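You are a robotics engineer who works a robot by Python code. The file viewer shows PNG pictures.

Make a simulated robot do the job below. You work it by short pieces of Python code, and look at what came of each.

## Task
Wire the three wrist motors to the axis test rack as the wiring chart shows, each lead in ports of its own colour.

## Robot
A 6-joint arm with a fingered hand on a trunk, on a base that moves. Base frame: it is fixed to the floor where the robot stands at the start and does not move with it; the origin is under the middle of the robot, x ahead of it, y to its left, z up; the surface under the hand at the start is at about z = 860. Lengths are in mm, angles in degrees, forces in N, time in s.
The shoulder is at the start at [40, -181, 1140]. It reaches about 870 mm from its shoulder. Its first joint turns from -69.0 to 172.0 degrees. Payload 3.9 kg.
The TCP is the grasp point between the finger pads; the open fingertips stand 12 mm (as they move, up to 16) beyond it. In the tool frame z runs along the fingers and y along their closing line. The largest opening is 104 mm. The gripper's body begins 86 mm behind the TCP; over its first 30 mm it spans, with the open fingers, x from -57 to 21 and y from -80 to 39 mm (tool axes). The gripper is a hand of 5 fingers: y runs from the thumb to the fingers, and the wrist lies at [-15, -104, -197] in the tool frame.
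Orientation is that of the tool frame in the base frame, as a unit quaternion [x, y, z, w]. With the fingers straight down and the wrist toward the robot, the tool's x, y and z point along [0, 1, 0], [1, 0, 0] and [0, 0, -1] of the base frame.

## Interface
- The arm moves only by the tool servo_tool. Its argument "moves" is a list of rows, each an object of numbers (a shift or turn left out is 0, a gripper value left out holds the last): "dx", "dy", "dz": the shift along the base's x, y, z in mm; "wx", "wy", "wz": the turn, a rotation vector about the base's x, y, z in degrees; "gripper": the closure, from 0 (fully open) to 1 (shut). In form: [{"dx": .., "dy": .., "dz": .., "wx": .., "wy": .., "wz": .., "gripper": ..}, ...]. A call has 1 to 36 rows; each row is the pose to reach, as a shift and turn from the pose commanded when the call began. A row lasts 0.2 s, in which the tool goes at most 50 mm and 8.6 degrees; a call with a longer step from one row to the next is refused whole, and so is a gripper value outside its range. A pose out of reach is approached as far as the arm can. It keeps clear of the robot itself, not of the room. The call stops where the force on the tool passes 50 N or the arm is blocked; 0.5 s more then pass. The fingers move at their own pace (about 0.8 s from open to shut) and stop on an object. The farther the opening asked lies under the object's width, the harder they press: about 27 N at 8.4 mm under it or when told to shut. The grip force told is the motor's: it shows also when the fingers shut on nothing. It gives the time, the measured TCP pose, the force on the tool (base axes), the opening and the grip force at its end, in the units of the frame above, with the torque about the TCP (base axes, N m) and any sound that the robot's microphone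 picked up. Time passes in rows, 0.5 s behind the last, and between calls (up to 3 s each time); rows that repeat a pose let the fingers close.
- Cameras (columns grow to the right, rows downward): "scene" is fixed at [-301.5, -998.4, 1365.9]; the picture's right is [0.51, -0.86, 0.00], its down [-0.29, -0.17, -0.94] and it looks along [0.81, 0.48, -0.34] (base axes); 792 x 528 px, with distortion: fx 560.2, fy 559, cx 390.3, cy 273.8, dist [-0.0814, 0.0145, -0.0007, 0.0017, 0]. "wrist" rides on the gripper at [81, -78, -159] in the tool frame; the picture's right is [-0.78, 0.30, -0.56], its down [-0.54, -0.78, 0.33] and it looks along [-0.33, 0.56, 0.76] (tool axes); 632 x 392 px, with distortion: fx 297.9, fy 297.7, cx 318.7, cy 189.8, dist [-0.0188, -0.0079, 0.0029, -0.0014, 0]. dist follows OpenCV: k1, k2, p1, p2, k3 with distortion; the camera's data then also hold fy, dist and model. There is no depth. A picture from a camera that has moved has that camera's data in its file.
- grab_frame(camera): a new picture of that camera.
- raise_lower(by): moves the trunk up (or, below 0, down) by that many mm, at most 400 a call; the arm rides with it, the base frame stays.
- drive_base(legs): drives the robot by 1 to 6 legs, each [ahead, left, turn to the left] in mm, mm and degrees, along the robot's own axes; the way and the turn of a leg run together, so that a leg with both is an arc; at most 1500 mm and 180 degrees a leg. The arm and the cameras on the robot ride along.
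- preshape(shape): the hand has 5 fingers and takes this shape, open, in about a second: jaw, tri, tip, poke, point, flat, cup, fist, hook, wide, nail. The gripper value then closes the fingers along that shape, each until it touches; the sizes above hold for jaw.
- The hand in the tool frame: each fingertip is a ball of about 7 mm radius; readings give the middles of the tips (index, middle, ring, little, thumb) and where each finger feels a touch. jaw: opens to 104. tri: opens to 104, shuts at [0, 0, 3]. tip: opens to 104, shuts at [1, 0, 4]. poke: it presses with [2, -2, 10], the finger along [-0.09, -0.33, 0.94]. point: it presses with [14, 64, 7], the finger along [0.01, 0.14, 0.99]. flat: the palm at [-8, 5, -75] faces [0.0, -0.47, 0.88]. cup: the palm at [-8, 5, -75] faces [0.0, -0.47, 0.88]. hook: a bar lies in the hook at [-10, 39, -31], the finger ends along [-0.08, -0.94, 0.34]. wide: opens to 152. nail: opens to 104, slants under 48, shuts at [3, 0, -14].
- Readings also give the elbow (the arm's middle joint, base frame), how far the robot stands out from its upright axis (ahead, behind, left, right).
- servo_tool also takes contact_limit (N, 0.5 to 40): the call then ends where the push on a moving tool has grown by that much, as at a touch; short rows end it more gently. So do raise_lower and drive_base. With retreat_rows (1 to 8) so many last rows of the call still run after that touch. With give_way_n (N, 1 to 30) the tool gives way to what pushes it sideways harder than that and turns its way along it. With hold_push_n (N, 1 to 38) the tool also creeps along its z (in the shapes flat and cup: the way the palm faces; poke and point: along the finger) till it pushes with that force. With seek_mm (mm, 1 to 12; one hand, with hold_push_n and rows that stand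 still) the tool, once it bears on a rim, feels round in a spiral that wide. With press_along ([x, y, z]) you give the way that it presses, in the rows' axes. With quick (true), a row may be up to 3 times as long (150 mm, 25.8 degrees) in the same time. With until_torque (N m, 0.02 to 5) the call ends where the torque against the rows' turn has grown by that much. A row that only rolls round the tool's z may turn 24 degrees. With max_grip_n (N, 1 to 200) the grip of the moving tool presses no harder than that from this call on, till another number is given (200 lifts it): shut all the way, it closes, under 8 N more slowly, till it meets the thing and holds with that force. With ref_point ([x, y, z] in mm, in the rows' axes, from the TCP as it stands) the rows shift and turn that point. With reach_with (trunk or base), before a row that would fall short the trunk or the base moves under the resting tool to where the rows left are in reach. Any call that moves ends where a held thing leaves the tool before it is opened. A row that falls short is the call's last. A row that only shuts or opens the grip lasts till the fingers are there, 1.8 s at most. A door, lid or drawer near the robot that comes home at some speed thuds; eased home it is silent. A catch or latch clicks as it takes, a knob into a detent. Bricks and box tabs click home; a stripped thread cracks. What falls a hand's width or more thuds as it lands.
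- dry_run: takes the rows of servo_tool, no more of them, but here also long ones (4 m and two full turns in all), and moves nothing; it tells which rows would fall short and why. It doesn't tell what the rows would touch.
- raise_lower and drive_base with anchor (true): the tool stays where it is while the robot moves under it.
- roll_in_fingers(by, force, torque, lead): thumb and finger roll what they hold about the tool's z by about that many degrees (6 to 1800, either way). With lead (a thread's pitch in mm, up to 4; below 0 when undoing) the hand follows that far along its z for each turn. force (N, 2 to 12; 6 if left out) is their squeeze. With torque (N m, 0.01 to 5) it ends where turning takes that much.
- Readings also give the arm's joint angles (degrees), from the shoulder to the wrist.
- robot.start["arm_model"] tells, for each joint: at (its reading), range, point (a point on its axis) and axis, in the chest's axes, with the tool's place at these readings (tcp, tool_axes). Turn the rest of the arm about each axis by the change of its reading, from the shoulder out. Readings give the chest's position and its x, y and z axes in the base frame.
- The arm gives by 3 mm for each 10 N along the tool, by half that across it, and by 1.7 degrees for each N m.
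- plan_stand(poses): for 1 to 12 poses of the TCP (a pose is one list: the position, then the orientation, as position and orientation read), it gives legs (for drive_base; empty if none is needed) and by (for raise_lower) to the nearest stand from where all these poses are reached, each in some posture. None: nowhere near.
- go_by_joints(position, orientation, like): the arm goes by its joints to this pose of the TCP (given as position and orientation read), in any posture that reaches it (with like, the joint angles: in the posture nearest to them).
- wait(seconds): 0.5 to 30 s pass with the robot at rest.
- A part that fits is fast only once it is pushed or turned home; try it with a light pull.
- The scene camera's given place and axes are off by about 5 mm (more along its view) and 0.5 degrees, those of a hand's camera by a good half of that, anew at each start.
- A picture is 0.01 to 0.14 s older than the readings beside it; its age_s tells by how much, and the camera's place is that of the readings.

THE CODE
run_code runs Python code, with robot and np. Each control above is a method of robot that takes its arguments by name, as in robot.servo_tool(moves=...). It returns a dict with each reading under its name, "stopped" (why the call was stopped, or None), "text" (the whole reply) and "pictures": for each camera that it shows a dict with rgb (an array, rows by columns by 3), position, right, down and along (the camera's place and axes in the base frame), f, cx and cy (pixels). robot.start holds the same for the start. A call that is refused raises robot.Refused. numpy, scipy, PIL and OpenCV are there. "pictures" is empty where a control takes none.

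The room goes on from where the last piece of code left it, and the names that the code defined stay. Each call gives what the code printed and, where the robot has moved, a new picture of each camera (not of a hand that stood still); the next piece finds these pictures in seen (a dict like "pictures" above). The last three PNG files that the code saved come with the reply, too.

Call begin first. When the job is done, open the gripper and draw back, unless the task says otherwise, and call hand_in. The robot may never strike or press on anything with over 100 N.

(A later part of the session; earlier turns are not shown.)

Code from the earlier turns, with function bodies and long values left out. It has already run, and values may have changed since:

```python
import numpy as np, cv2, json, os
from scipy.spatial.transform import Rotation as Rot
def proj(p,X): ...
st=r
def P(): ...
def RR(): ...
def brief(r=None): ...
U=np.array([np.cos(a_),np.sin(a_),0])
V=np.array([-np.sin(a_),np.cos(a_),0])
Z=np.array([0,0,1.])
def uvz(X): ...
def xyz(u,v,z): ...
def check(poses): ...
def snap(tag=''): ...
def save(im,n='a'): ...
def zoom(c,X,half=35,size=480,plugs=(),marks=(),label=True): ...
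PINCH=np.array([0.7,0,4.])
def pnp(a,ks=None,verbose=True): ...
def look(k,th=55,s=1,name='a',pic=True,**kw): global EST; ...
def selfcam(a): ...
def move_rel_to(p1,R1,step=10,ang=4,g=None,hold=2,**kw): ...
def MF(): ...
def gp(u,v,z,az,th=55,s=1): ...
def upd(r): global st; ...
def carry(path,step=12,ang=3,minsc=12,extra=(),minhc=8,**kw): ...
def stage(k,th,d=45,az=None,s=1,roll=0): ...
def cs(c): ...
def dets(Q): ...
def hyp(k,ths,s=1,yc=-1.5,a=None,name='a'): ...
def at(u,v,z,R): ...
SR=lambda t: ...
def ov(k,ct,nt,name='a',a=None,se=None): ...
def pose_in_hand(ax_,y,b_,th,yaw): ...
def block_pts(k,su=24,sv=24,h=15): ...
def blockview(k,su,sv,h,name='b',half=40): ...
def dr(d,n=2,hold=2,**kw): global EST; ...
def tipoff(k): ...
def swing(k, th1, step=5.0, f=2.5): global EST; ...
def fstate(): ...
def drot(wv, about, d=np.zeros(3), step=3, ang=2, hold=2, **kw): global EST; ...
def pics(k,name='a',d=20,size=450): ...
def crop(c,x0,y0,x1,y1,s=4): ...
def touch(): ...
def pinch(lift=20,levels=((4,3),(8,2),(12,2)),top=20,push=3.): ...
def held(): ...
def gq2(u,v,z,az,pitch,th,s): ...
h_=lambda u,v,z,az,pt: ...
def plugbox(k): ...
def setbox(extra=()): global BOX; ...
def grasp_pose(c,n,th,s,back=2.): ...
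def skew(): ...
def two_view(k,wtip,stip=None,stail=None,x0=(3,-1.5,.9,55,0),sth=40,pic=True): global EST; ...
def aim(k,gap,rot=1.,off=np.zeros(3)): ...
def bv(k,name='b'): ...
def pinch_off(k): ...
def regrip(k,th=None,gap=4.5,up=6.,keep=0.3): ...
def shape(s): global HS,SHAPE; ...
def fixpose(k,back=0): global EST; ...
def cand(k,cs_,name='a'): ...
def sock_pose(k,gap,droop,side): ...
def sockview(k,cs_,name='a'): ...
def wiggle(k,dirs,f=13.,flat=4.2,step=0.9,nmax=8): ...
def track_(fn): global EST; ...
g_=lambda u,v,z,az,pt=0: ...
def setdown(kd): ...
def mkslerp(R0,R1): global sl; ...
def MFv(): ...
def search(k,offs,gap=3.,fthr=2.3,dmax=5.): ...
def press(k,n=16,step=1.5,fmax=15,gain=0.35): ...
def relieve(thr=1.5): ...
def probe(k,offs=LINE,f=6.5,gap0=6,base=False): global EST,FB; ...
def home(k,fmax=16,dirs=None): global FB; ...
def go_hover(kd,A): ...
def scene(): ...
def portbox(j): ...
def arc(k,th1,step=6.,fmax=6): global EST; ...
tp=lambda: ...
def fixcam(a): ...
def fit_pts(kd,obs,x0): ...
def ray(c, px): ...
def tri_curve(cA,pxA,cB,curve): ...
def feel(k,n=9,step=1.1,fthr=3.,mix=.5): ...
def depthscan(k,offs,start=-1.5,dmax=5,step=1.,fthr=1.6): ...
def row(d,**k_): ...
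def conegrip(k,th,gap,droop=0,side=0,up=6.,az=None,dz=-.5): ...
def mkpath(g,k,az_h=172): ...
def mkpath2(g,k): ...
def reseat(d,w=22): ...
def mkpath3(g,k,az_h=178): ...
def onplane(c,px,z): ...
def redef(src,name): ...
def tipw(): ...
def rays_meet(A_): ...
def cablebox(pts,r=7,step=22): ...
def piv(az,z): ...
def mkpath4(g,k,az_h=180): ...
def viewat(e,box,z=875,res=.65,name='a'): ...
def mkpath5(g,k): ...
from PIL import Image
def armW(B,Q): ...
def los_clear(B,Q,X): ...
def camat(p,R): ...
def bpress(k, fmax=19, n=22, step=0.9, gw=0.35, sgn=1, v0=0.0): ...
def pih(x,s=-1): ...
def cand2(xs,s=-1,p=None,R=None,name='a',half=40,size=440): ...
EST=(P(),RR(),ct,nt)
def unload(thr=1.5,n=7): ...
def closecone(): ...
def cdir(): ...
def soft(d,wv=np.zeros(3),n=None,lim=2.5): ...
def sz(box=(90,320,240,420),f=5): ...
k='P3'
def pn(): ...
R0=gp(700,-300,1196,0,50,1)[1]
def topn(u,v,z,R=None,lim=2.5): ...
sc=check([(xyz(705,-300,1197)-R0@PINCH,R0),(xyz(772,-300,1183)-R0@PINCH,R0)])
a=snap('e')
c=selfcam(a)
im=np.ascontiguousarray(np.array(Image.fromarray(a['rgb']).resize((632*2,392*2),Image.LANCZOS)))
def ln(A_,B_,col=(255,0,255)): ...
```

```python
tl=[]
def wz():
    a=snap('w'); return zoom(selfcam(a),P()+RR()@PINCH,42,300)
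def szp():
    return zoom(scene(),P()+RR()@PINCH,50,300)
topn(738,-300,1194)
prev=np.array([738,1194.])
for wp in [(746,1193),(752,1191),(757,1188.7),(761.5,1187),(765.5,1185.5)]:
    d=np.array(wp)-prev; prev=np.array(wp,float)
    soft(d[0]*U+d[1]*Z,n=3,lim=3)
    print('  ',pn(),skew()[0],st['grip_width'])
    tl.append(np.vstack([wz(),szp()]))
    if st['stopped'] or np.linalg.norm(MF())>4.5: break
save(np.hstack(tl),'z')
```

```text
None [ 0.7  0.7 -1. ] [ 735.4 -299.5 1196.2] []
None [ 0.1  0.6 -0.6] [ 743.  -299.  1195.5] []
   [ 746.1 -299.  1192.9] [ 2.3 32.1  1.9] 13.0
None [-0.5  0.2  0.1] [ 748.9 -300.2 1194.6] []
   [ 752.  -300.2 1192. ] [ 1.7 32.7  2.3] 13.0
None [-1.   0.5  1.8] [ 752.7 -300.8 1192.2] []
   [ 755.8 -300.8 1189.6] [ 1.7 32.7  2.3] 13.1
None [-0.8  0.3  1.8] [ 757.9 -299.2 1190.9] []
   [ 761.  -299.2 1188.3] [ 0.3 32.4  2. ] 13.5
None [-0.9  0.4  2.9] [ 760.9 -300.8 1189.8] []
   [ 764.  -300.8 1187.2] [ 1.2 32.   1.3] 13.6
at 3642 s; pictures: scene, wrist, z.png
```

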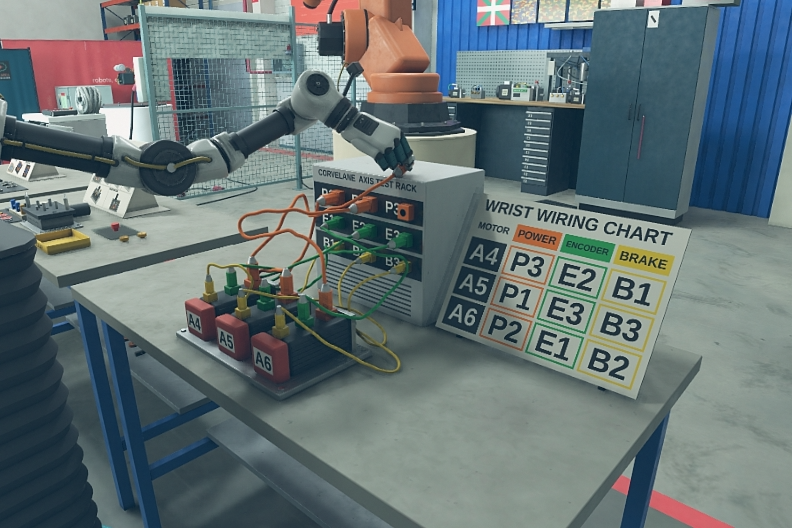

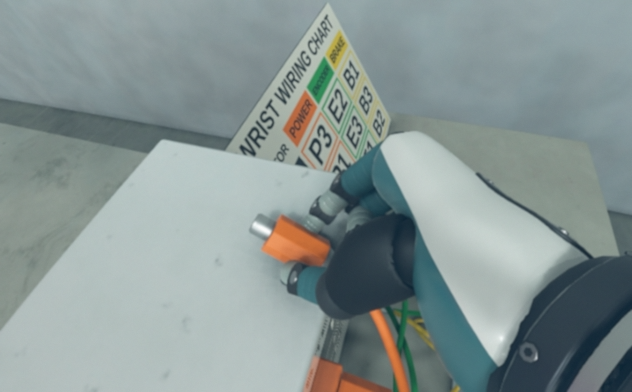

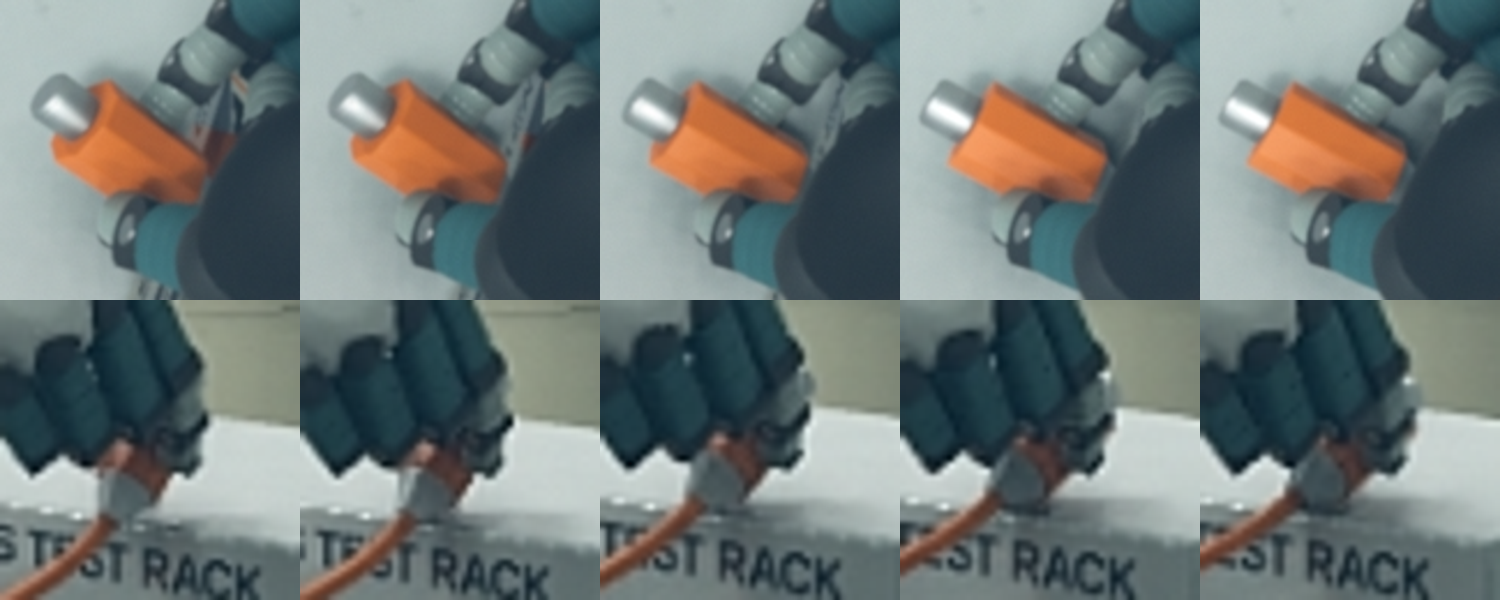

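```python
tl=[]
for i in range(4):
    f=MF(); dz=-1.4 if f[2]<3.2 else -0.5
    soft(4*U+dz*Z,n=2,lim=3)
    print('  ',pn(),skew()[0],st['grip_width'],touch())
    tl.append(np.vstack([wz(),szp()]))
    if st['stopped'] or np.linalg.norm(MF())>5: break
save(np.hstack(tl),'z')
cand2([(4,-2,0,60,3),(4,-2,1,70,3)],s=1,half=36)
```

```text
None [-1.3  0.2  3.5] [ 765.1 -300.1 1189.3] []
   [ 768.2 -300.1 1186.7] [ 1.2 32.   1.3] 13.6 ['touch: [[2.0, 10.1, 5.4], -, -, -, [1.8, -14.0, 3.6]]']
None [-0.6  0.1  3.3] [ 771.1 -299.7 1188.4] []
   [ 774.2 -299.7 1185.8] [-0.1 32.6  2. ] 13.6 ['touch: [[3.0, 10.0, 4.4], -, -, -, [2.0, -13.3, 3.1]]']
None [-0.5 -0.   2.1] [ 775.2 -299.6 1188.8] []
   [ 778.3 -299.6 1186.2] [ 0.2 32.9  2.1] 13.1 ['touch: [[1.3, 9.5, 4.7], -, -, -, [0.8, -14.2, 3.3]]']
None [-0.5  0.5  3.1] [ 777.9 -299.8 1186.4] []
   [ 780.9 -299.8 1183.8] [ 1.4 33.6  2.7] 13.0 ['touch: [[1.3, 9.7, 5.3], -, -, -, [0.1, -14.8, 2.6]]']
at 3647 s; pictures: scene, wrist, z.png, a.png
```

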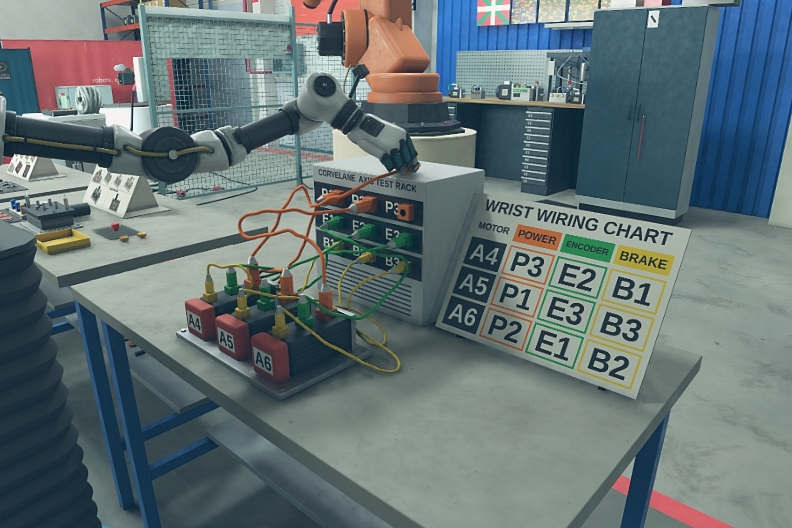

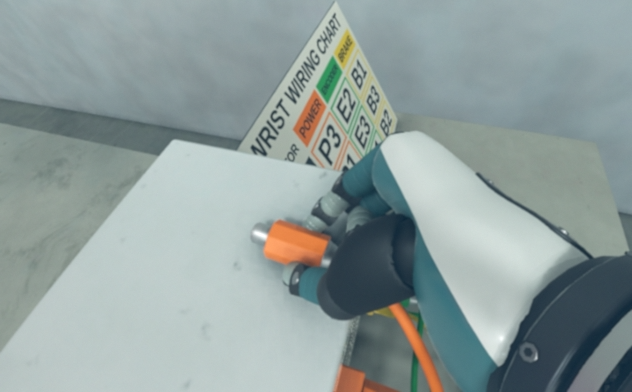

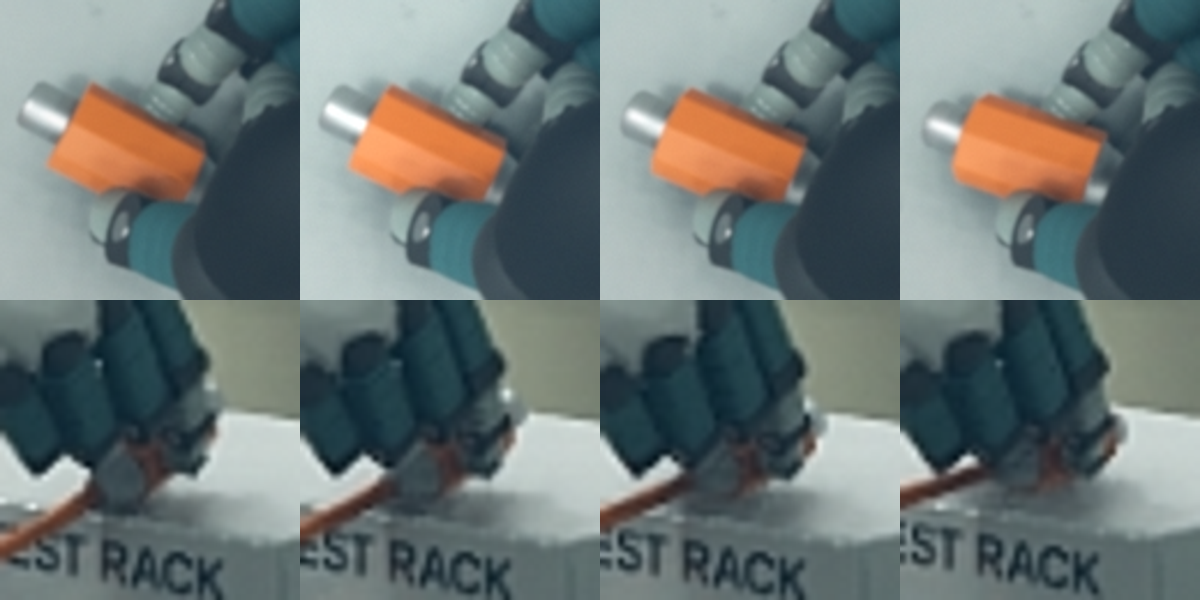

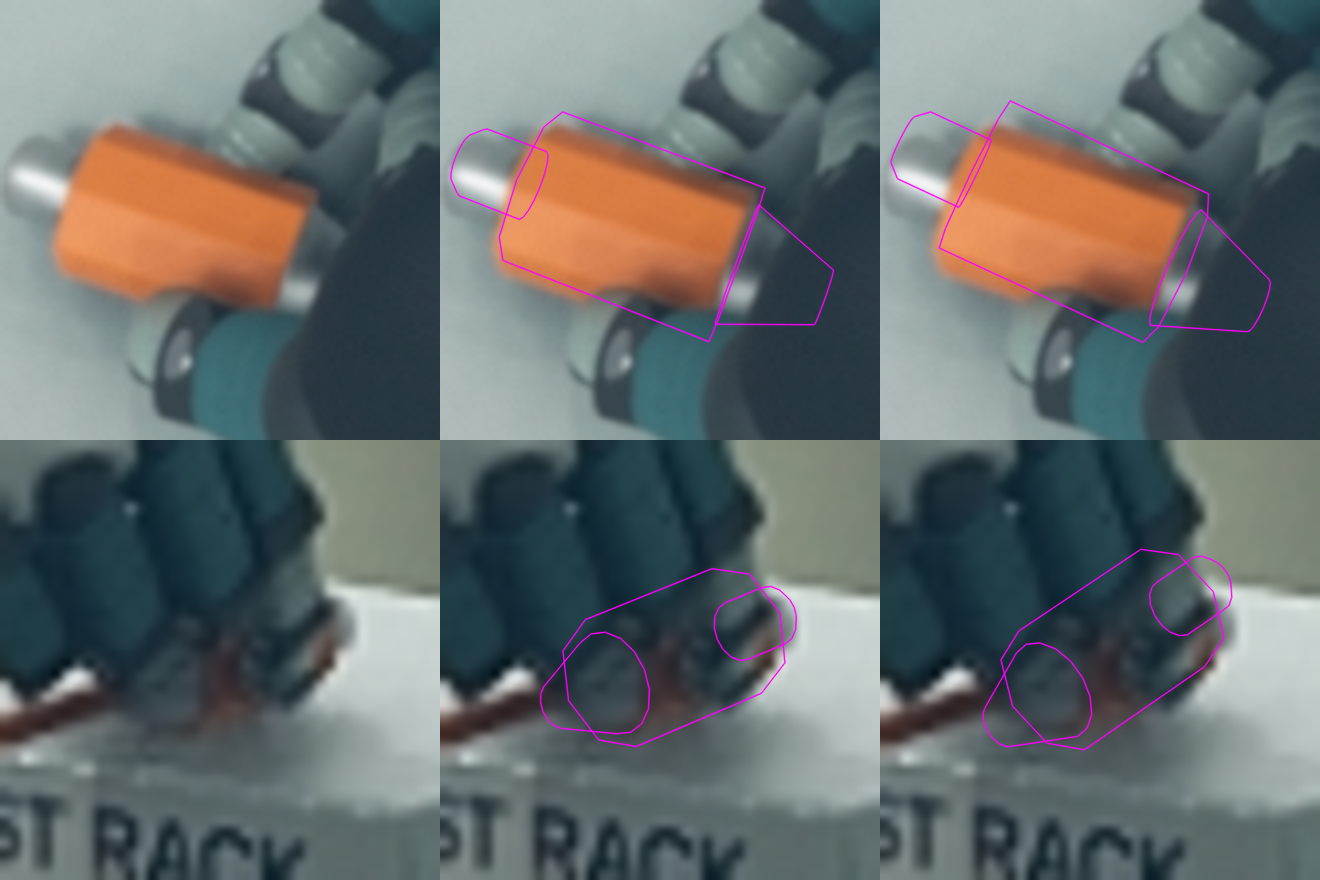

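```python
R1=Rot.from_rotvec(-np.radians(7)*V).as_matrix()@RR()
pc=P()+RR()@PINCH
p1=pc-R1@PINCH-0.5*Z
e=stage(k,46,32)
pth=[(p1+9*Z,R1),(p1+12*Z-85*U-15*V,R1),(e[0]+35*Z,e[1]),e]
sc=check([(p1,R1)]+pth+[stage(k,46,-10)])
if sc[0]>10:
    soft(p1-P(),-7*V,n=3,lim=3); print(pn())
    r=carry(pth,minsc=10,thr=14,minhc=3); print(r)
    upd(robot.wait(seconds=0.5)); print(MF())
    look(k,50,pic=False); hyp(k,(45,55,70),yc=None)
```

```text
path score 21.7 endq [ 40.   27.6   0.   70.2 -14.5 -70.6 101.5] hand clear [12. 10.]
None [-1.2  0.8  4.9] [ 778.1 -301.2 1187.2] []
[ 781.5 -301.2 1185. ]
p [577.5, -450.6, 1105.6] F [0.56, -0.04, -0.09] T [-0.02, 0.0, -0.03] w 12.8 gf 14.1 q [30.5, 31.3, 0.0, 84.5, -11.1, -77.5, 103.9] 
   > touch: [[0.9, 10.0, 4.8], -, -, -, [-1.6, -14.3, 2.7]]
True
[-0.4  0.1 -0.4]
pnp ['P3'] shift uvz [-1.1 -0.9 -0.2] [0.0, 0.01, -0.06] res 0.2
fit [ 3.  -3.2  1.  50.3 11.2] tip-port uvz [-35.8  -1.1  -1.3] axis err [ 0.   4.1 11.4]
45 [ 3.1 -3.2  0.9 45.2 12.9]
55 [ 3.  -3.2  1.  55.3  9.3]
70 [ 4.6 -3.2  1.1 70.   3.1]
at 3655 s; pictures: scene, wrist, a.png
```

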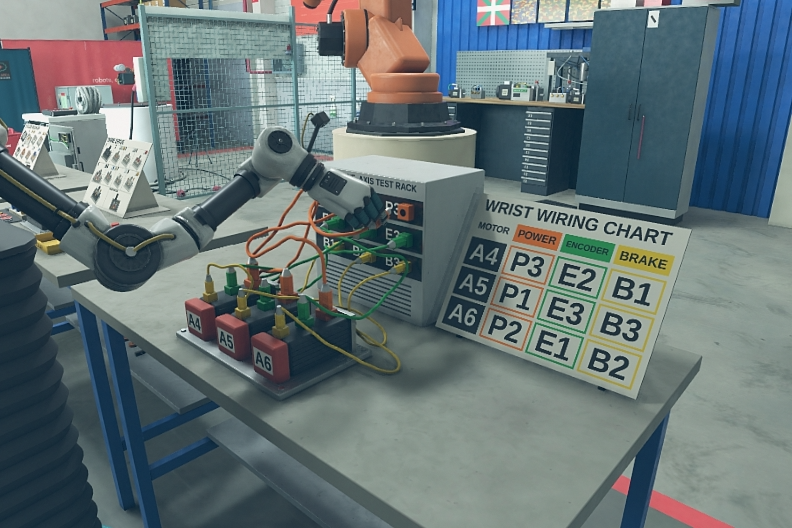

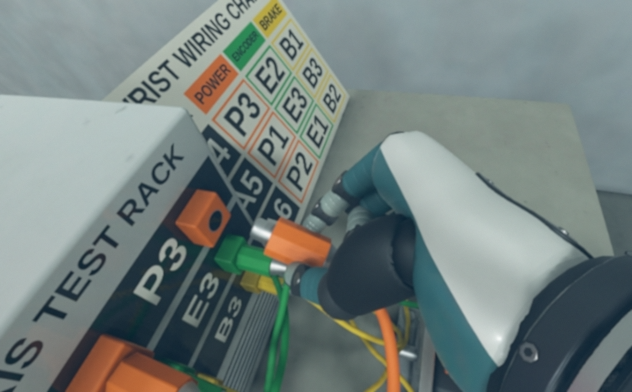

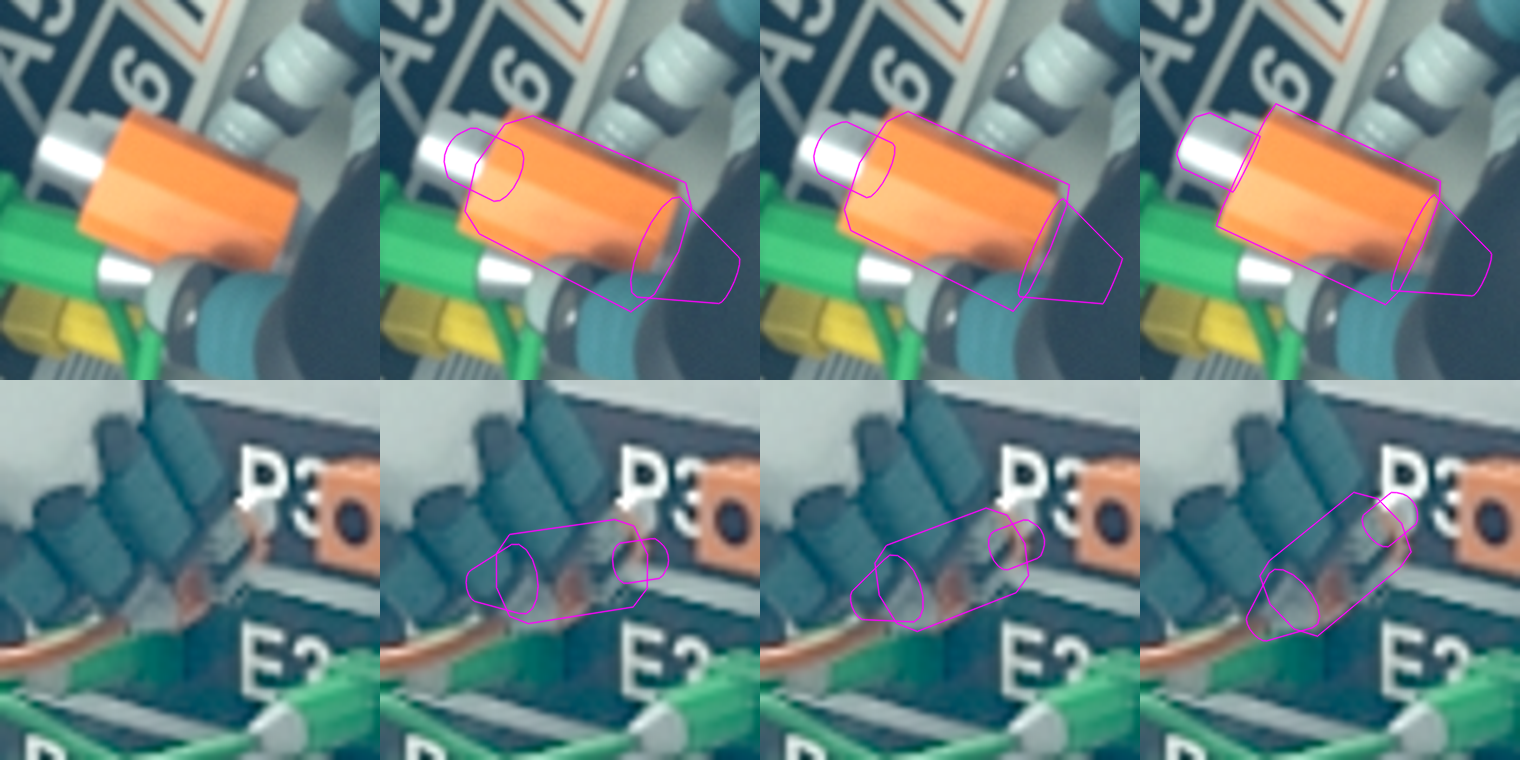

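```python
R1=Rot.from_rotvec(np.radians(24)*V).as_matrix()@RR()
pc=P()+RR()@PINCH
p1=pc-R1@PINCH+8*U
sc=check([(p1,R1),(p1+38*U,R1)])
if sc[0]>8:
    move_rel_to(p1,R1,step=10,ang=5,hold=2)
    print(MF(), pn())
    look(k,70,pic=False); hyp(k,(70,80,90),yc=None)
```

```text
path score 25.7 endq [ 61.2  22.2   0.   42.4 -22.8 -80.2  85. ] hand clear [18.  4.]
[ 0.4  0.3 -0.1] [ 666.1 -332.  1102.8]
pnp ['P3'] shift uvz [-2.  -0.4 -0.2] [0.0, 0.01, -0.02] res 0.2
fit [ 5.  -3.3  1.2 70.   4.1] tip-port uvz [-25.    0.9  -4.4] axis err [-0.  -0.1  4.4]
70 [ 5.  -3.3  1.2 70.   4.1]
80 [ 6.  -3.6  1.2 79.2  0.9]
90 [ 7.4 -4.   1.  89.8 -4.2]
at 3661 s; pictures: scene, wrist, a.png
```

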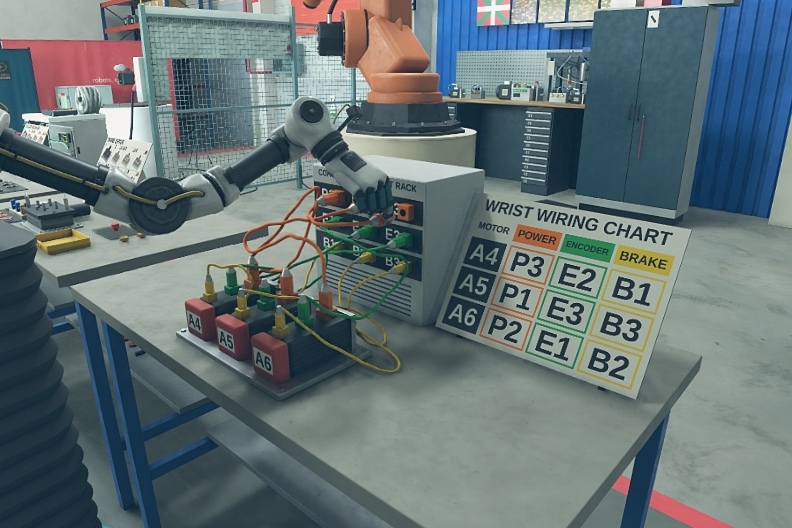

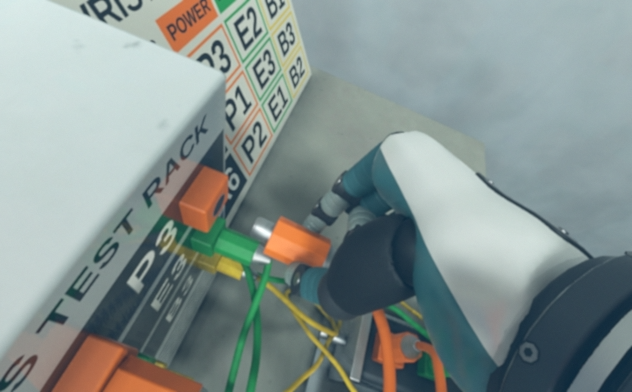

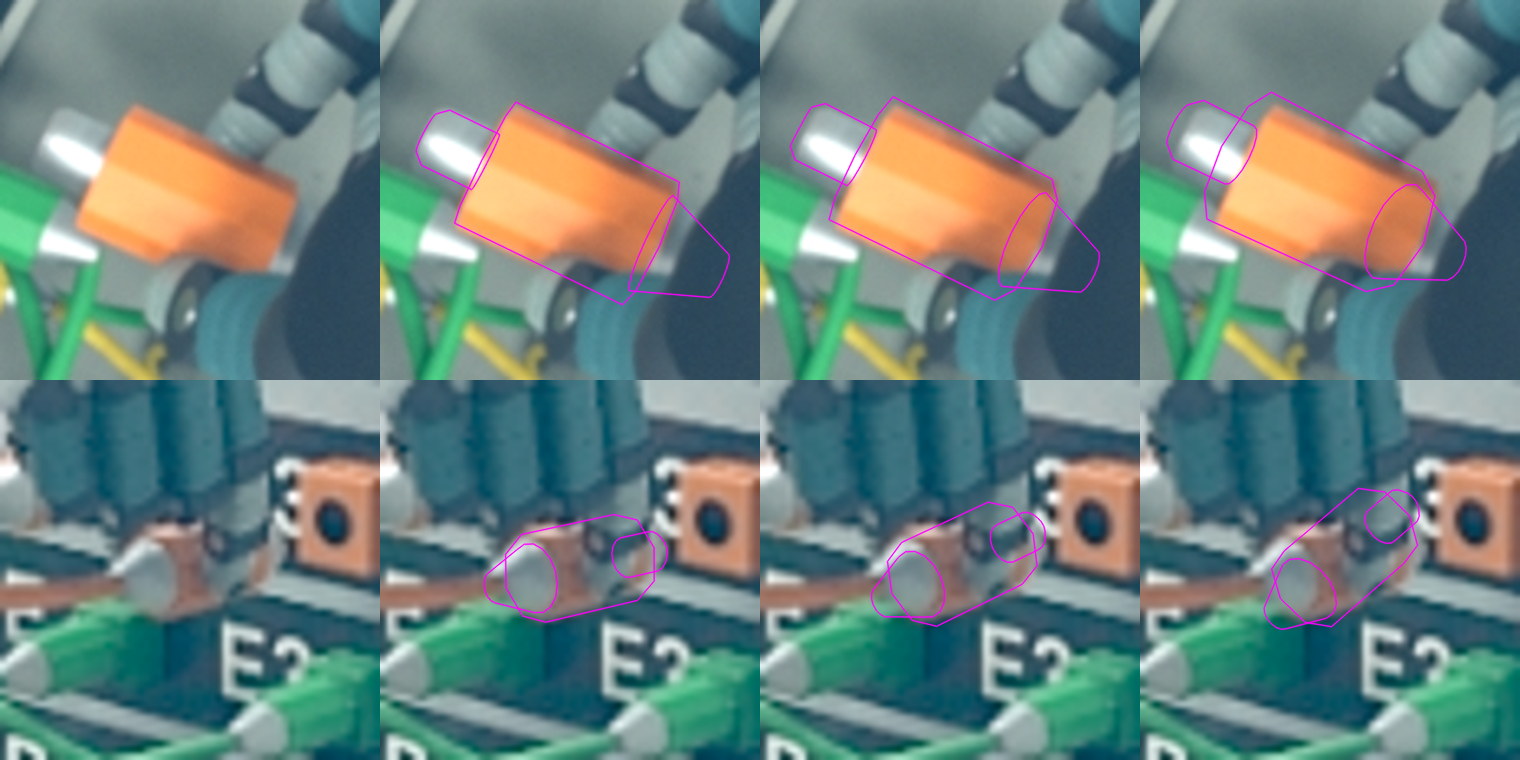

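```python
two_view(k,(48,131),None,(116,203),x0=(5,-3.3,1.2,70.5,4),sth=4)
x_=None
aim(k,6,rot=0.9); bv(k); brief()
```

```text
fit [ 4.7 -2.7  1.  71.3  4.1  0.2 -0. ] res [-0.2  0.1 -0.5  0.4 -0.1  0.7 -0.2  0.2  0.   0.5 -0.1]
aim rot [0.  1.1 3.9] shift [19.3 -0.9  3.4]
p [605.3, -460.7, 1109.8] F [0.55, 0.27, -0.35] T [0.02, 0.02, -0.04] w 12.8 gf 13.9 q [56.0, 24.4, 0.0, 53.7, -18.5, -85.2, 79.3] 
   > touch: [[1.5, 9.8, 4.7], -, -, -, [-0.2, -14.0, 3.3]]
at 3667 s; pictures: scene, wrist, a.png, b.png
```

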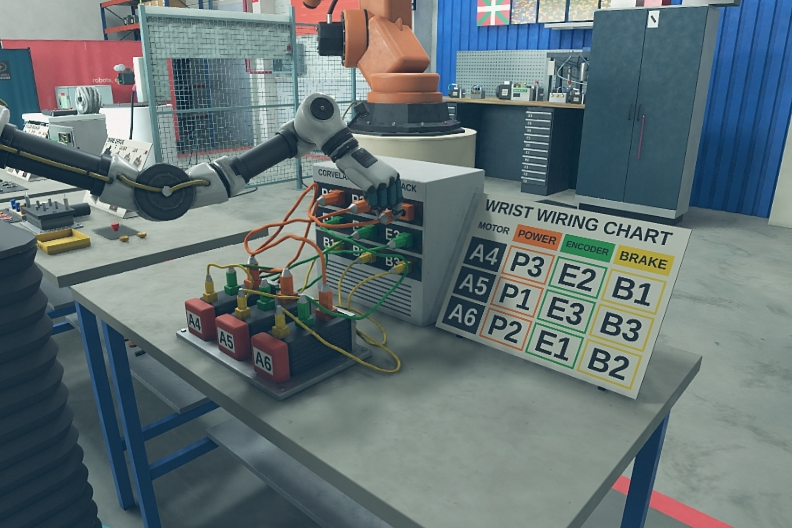

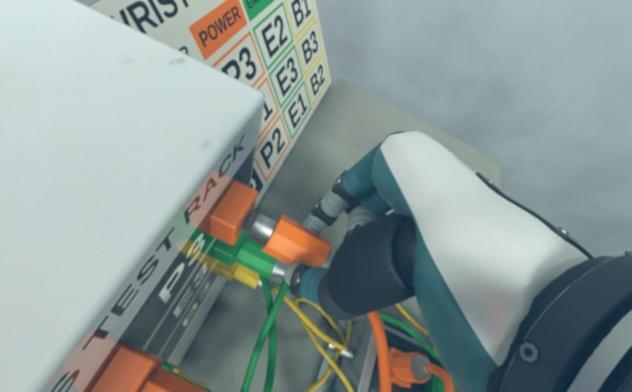

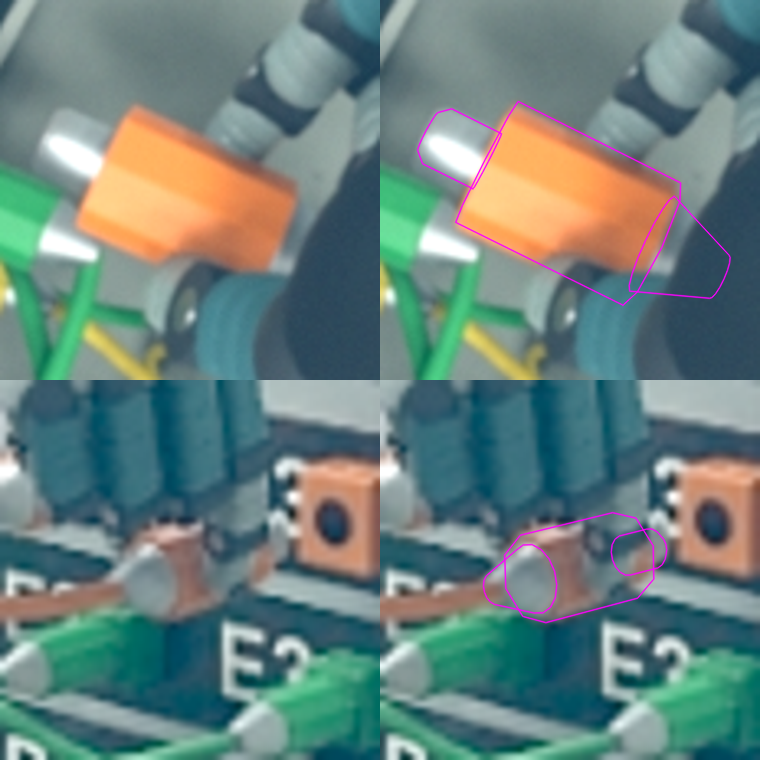

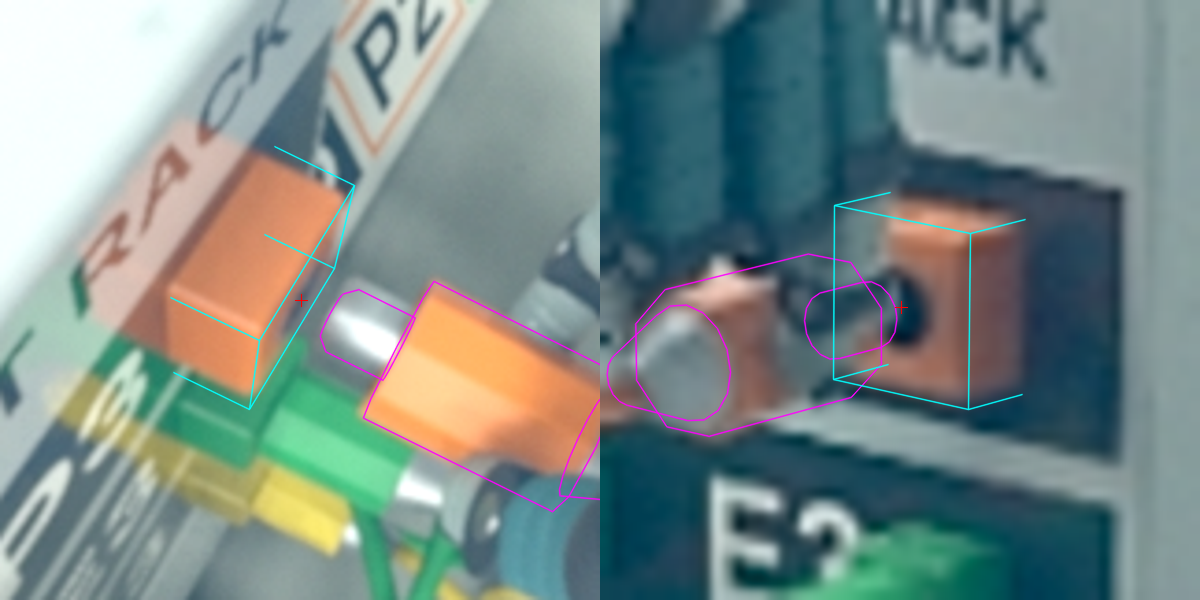

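```python
r=probe(k,[(0,0),(0,-1.5),(1.5,0),(-1.5,0),(0,1.5)],gap0=6,base=True); print(r); brief(); sockview(k,[(3,0,0),(5,0,0),(7,0,0)])
```

```text
off (0, 0) [1.1, 3.3] lat [-0.  -0.5 -0.4]
off (0, -1.5) [2.1, 4.1] lat [-0.  -1.5 -0.4]
off (1.5, 0) [1.8, 3.6] lat [ 0.   0.1 -0.3]
off (-1.5, 0) [1.4, 3.3] lat [-0.  -0.4 -0.1]
off (0, 1.5) [1.7, 3.5] lat [ 0.   0.  -0.2]
False
False
p [607.7, -464.6, 1110.4] F [-0.5, 1.0, 0.4] T [0.02, 0.04, -0.05] w 12.9 gf 13.7 q [56.9, 24.3, 0.0, 52.1, -18.8, -84.4, 79.3] 
   > touch: [[1.4, 10.4, 5.0], -, -, -, [0.3, -14.4, 3.1]]
at 3686 s; pictures: scene, wrist, b.png, a.png
```

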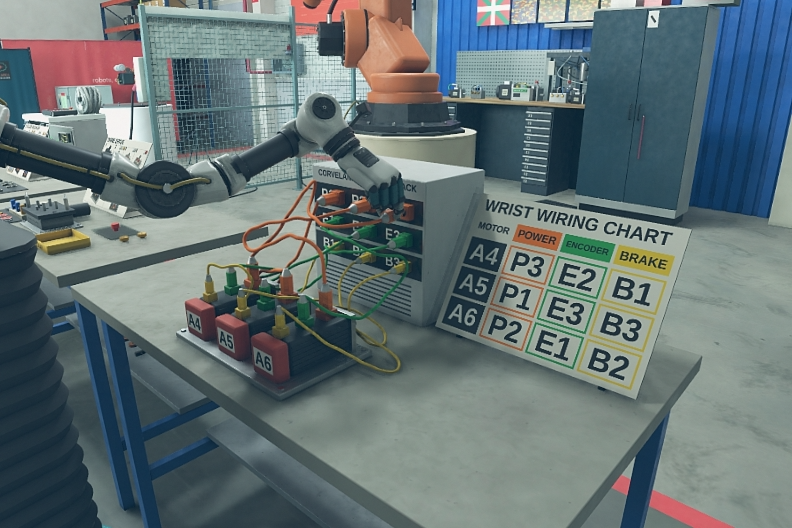

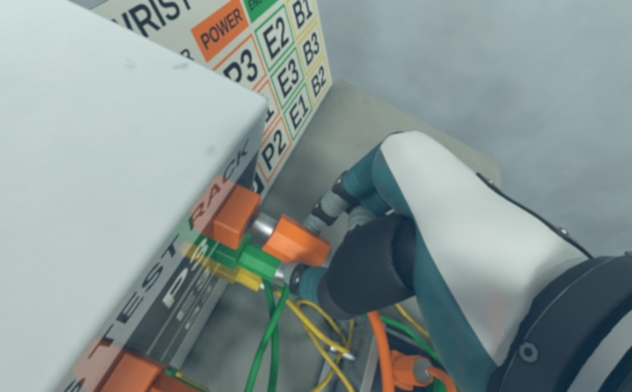

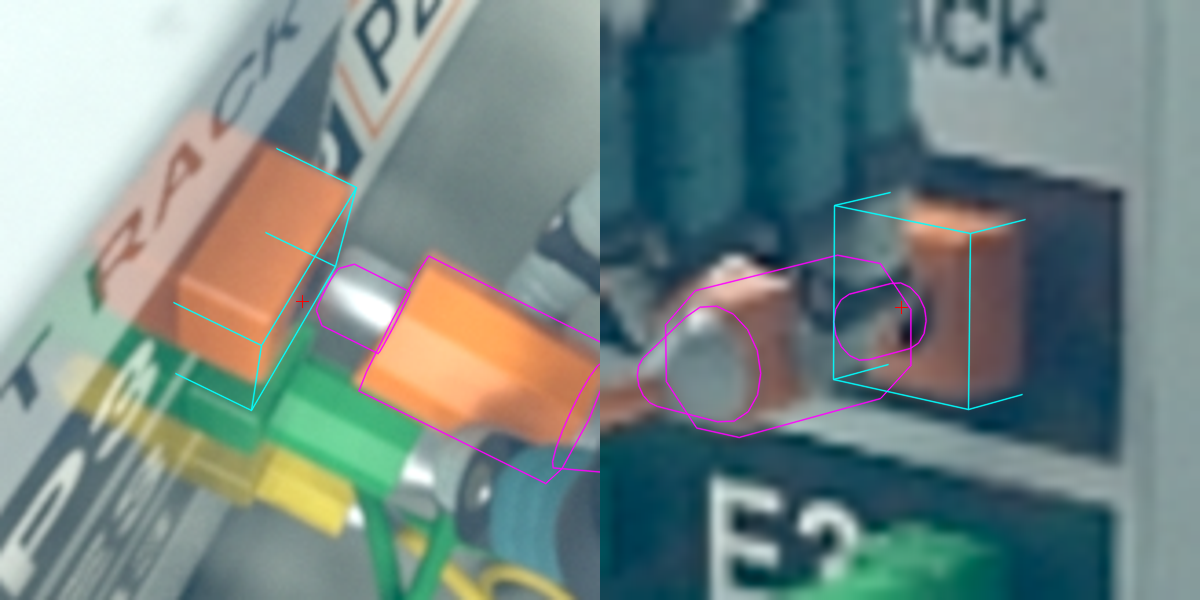

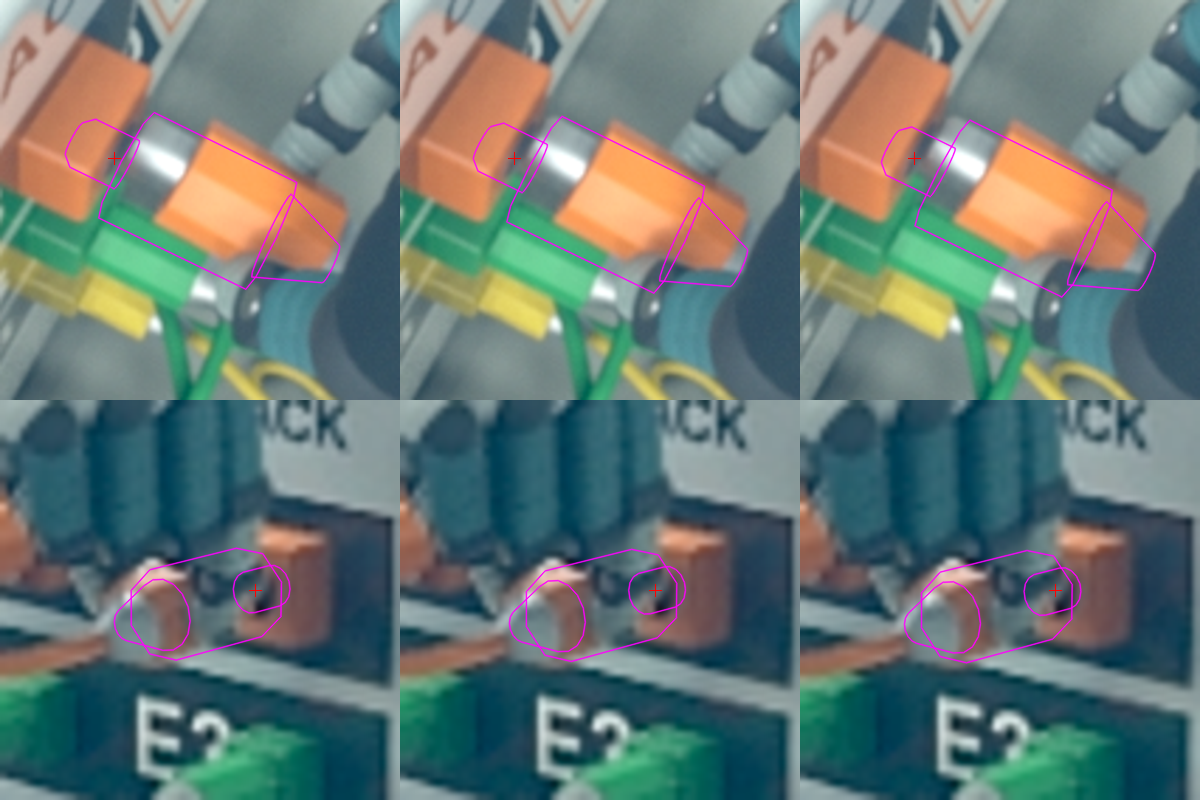

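```python
E0=EST
print(uvz(EST[0]-P()), uvz(tipw() if tipw.__code__.co_argcount==0 else tipw(k)) if False else '')
cand2([(4.7,-2.7,1,72,4),(4.7,-2.7,1,76,3),(4.7,-2.7,1,80,2)],s=1,p=EST[0],R=EST[1],half=34,size=380)
```

```text
[-1.7 -2.2 -0.2]
at 3686 s; pictures: a.png
```

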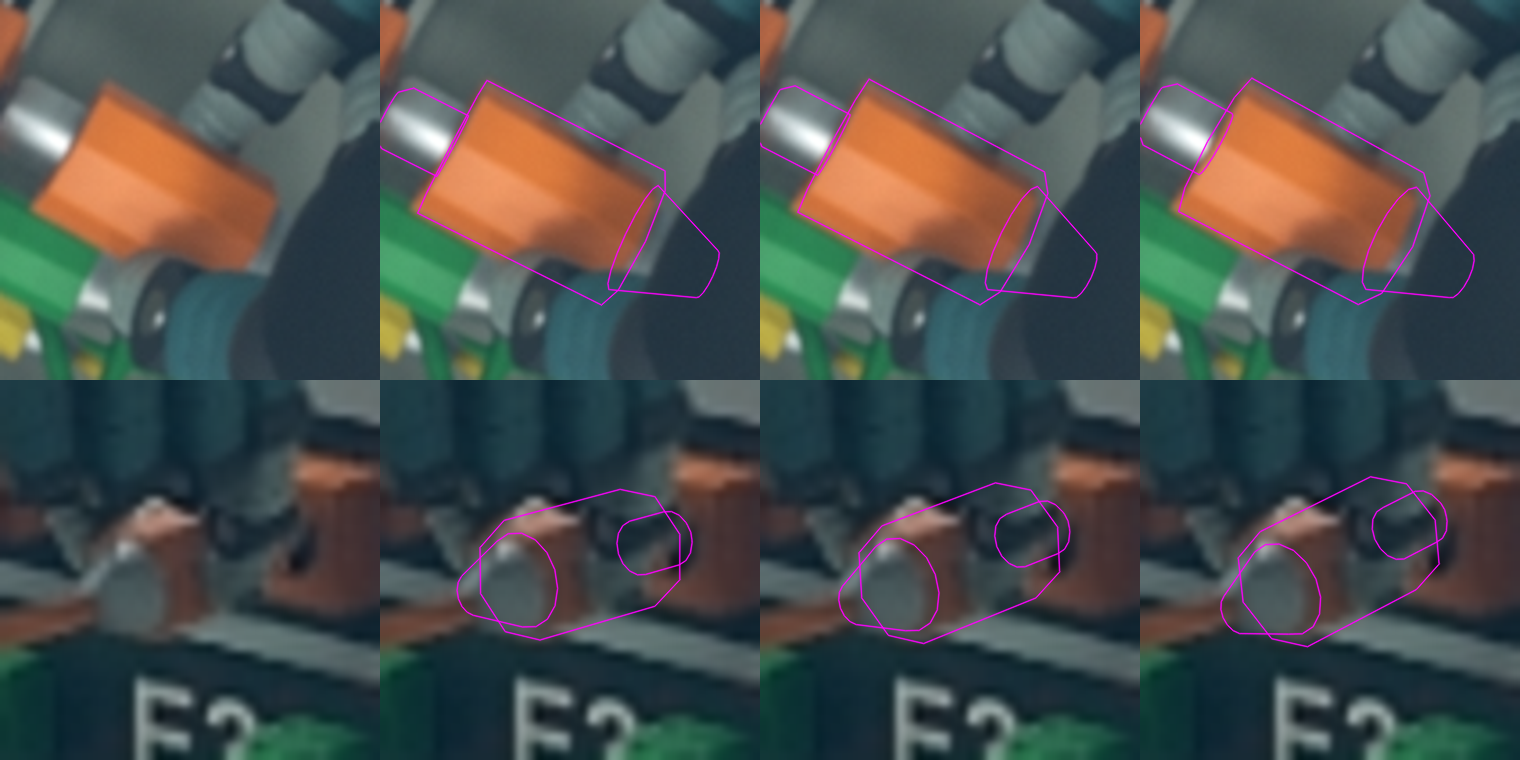

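```python
ct,nt=pih((4.5,-3.3,0.8,77.5,4.5),s=1)
EST=(EST[0],EST[1],ct,nt)
R1=Rot.from_rotvec(np.radians(7)*V).as_matrix()@RR()
sc=check([(P(),R1),(P()+18*U,R1)])
if sc[0]>8:
    aim(k,4,rot=1.0); bv(k); brief()
    cand2([(4.5,-3.3,0.8,77.5,4.5),(4.5,-3.3,0.8,81,3.5)],s=1,p=EST[0],R=EST[1],half=38,size=420)
```

```text
path score 17.0 endq [ 73.3  21.8   0.   21.9 -26.5 -75.3  79.4] hand clear [16.  4.]
aim rot [0.1 6.3 0.8] shift [-0.7  4.  -5. ]
p [607.6, -458.8, 1110.5] F [0.22, -0.16, -0.27] T [0.0, -0.03, -0.02] w 12.9 gf 14.3 q [62.4, 22.8, 0.0, 43.3, -21.9, -85.4, 75.6] 
   > touch: [[1.8, 10.2, 4.5], -, -, -, [-0.1, -13.3, 3.1]]
at 3688 s; pictures: scene, wrist, b.png, a.png
```

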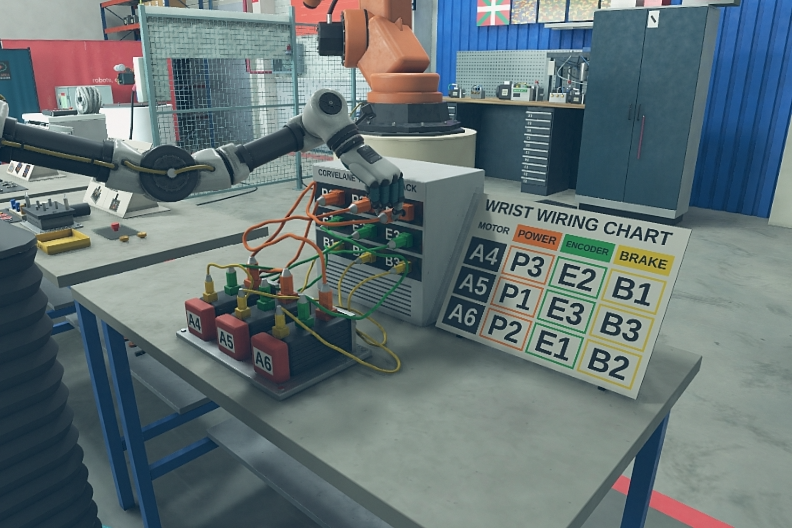

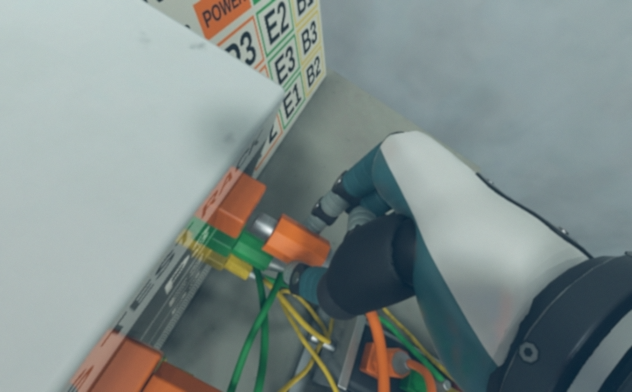

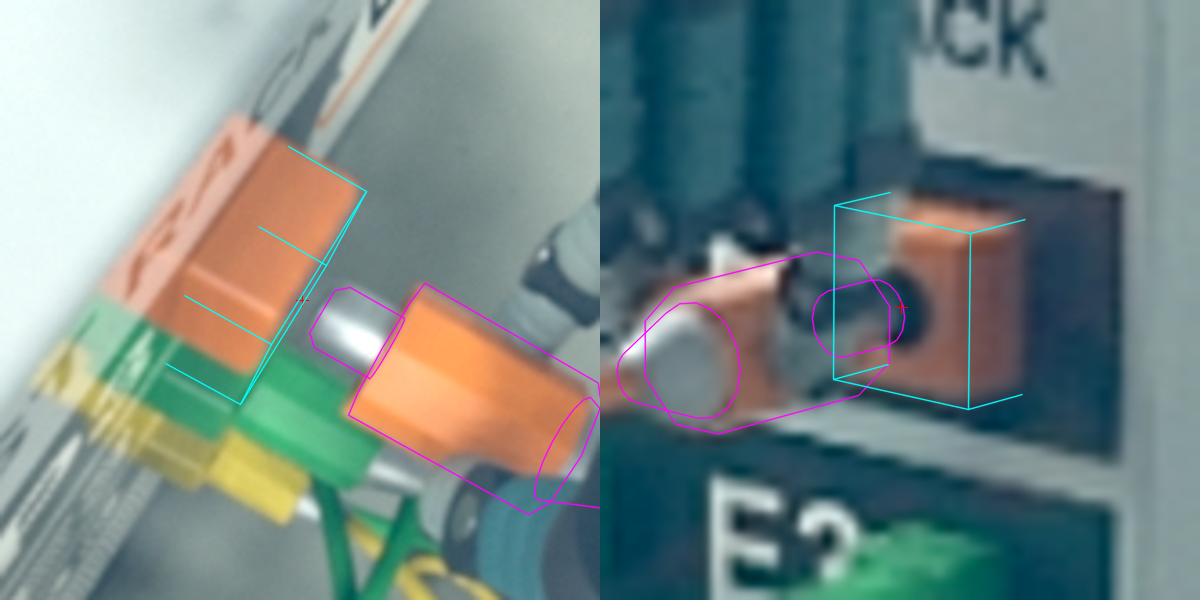

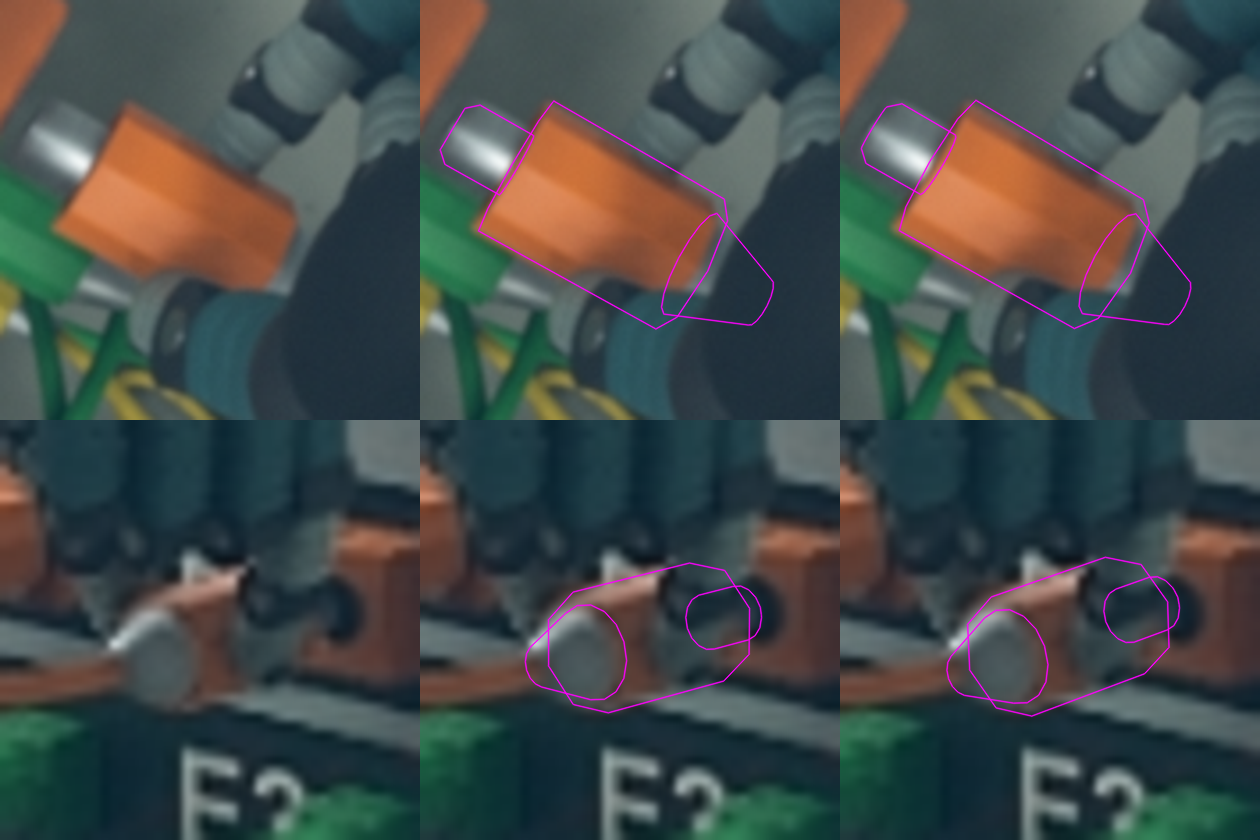

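```python
ct,nt=pih((4.8,-3.3,0.6,78.5,4.5),s=1)
EST=(P()+xyz(-2,-0.4,-0.2),RR(),ct,nt)
aim(k,4,rot=1.0); print(uvz(P()))
r=probe(k,[(0,0),(1.8,0),(-1.8,0)],gap0=4,base=True); print(r); brief(); print(uvz(P()))
```

```text
aim rot [0.  1.1 0.1] shift [ 0.7 -3.9 -1.6]
[ 686.8 -335.  1108.1]
off (0, 0) [1.3, 2.5] lat [-0.  -0.9  0.6]
off (1.8, 0) [1.0, 1.9, 2.9] lat [-0.  -1.6  0.5]
off (-1.8, 0) [3.4] lat [-0.  -0.5  0.3]
False
False
p [609.2, -464.2, 1108.3] F [1.2, 0.4, -0.3] T [0.0, -0.03, -0.03] w 12.5 gf 13.7 q [65.0, 22.8, 0.0, 38.7, -22.5, -83.8, 74.9] 
   > touch: [[1.3, 10.4, 5.1], -, -, -, [-1.6, -14.1, 3.4]]
[ 687.8 -337.  1108.3]
at 3701 s; pictures: scene, wrist, b.png
```

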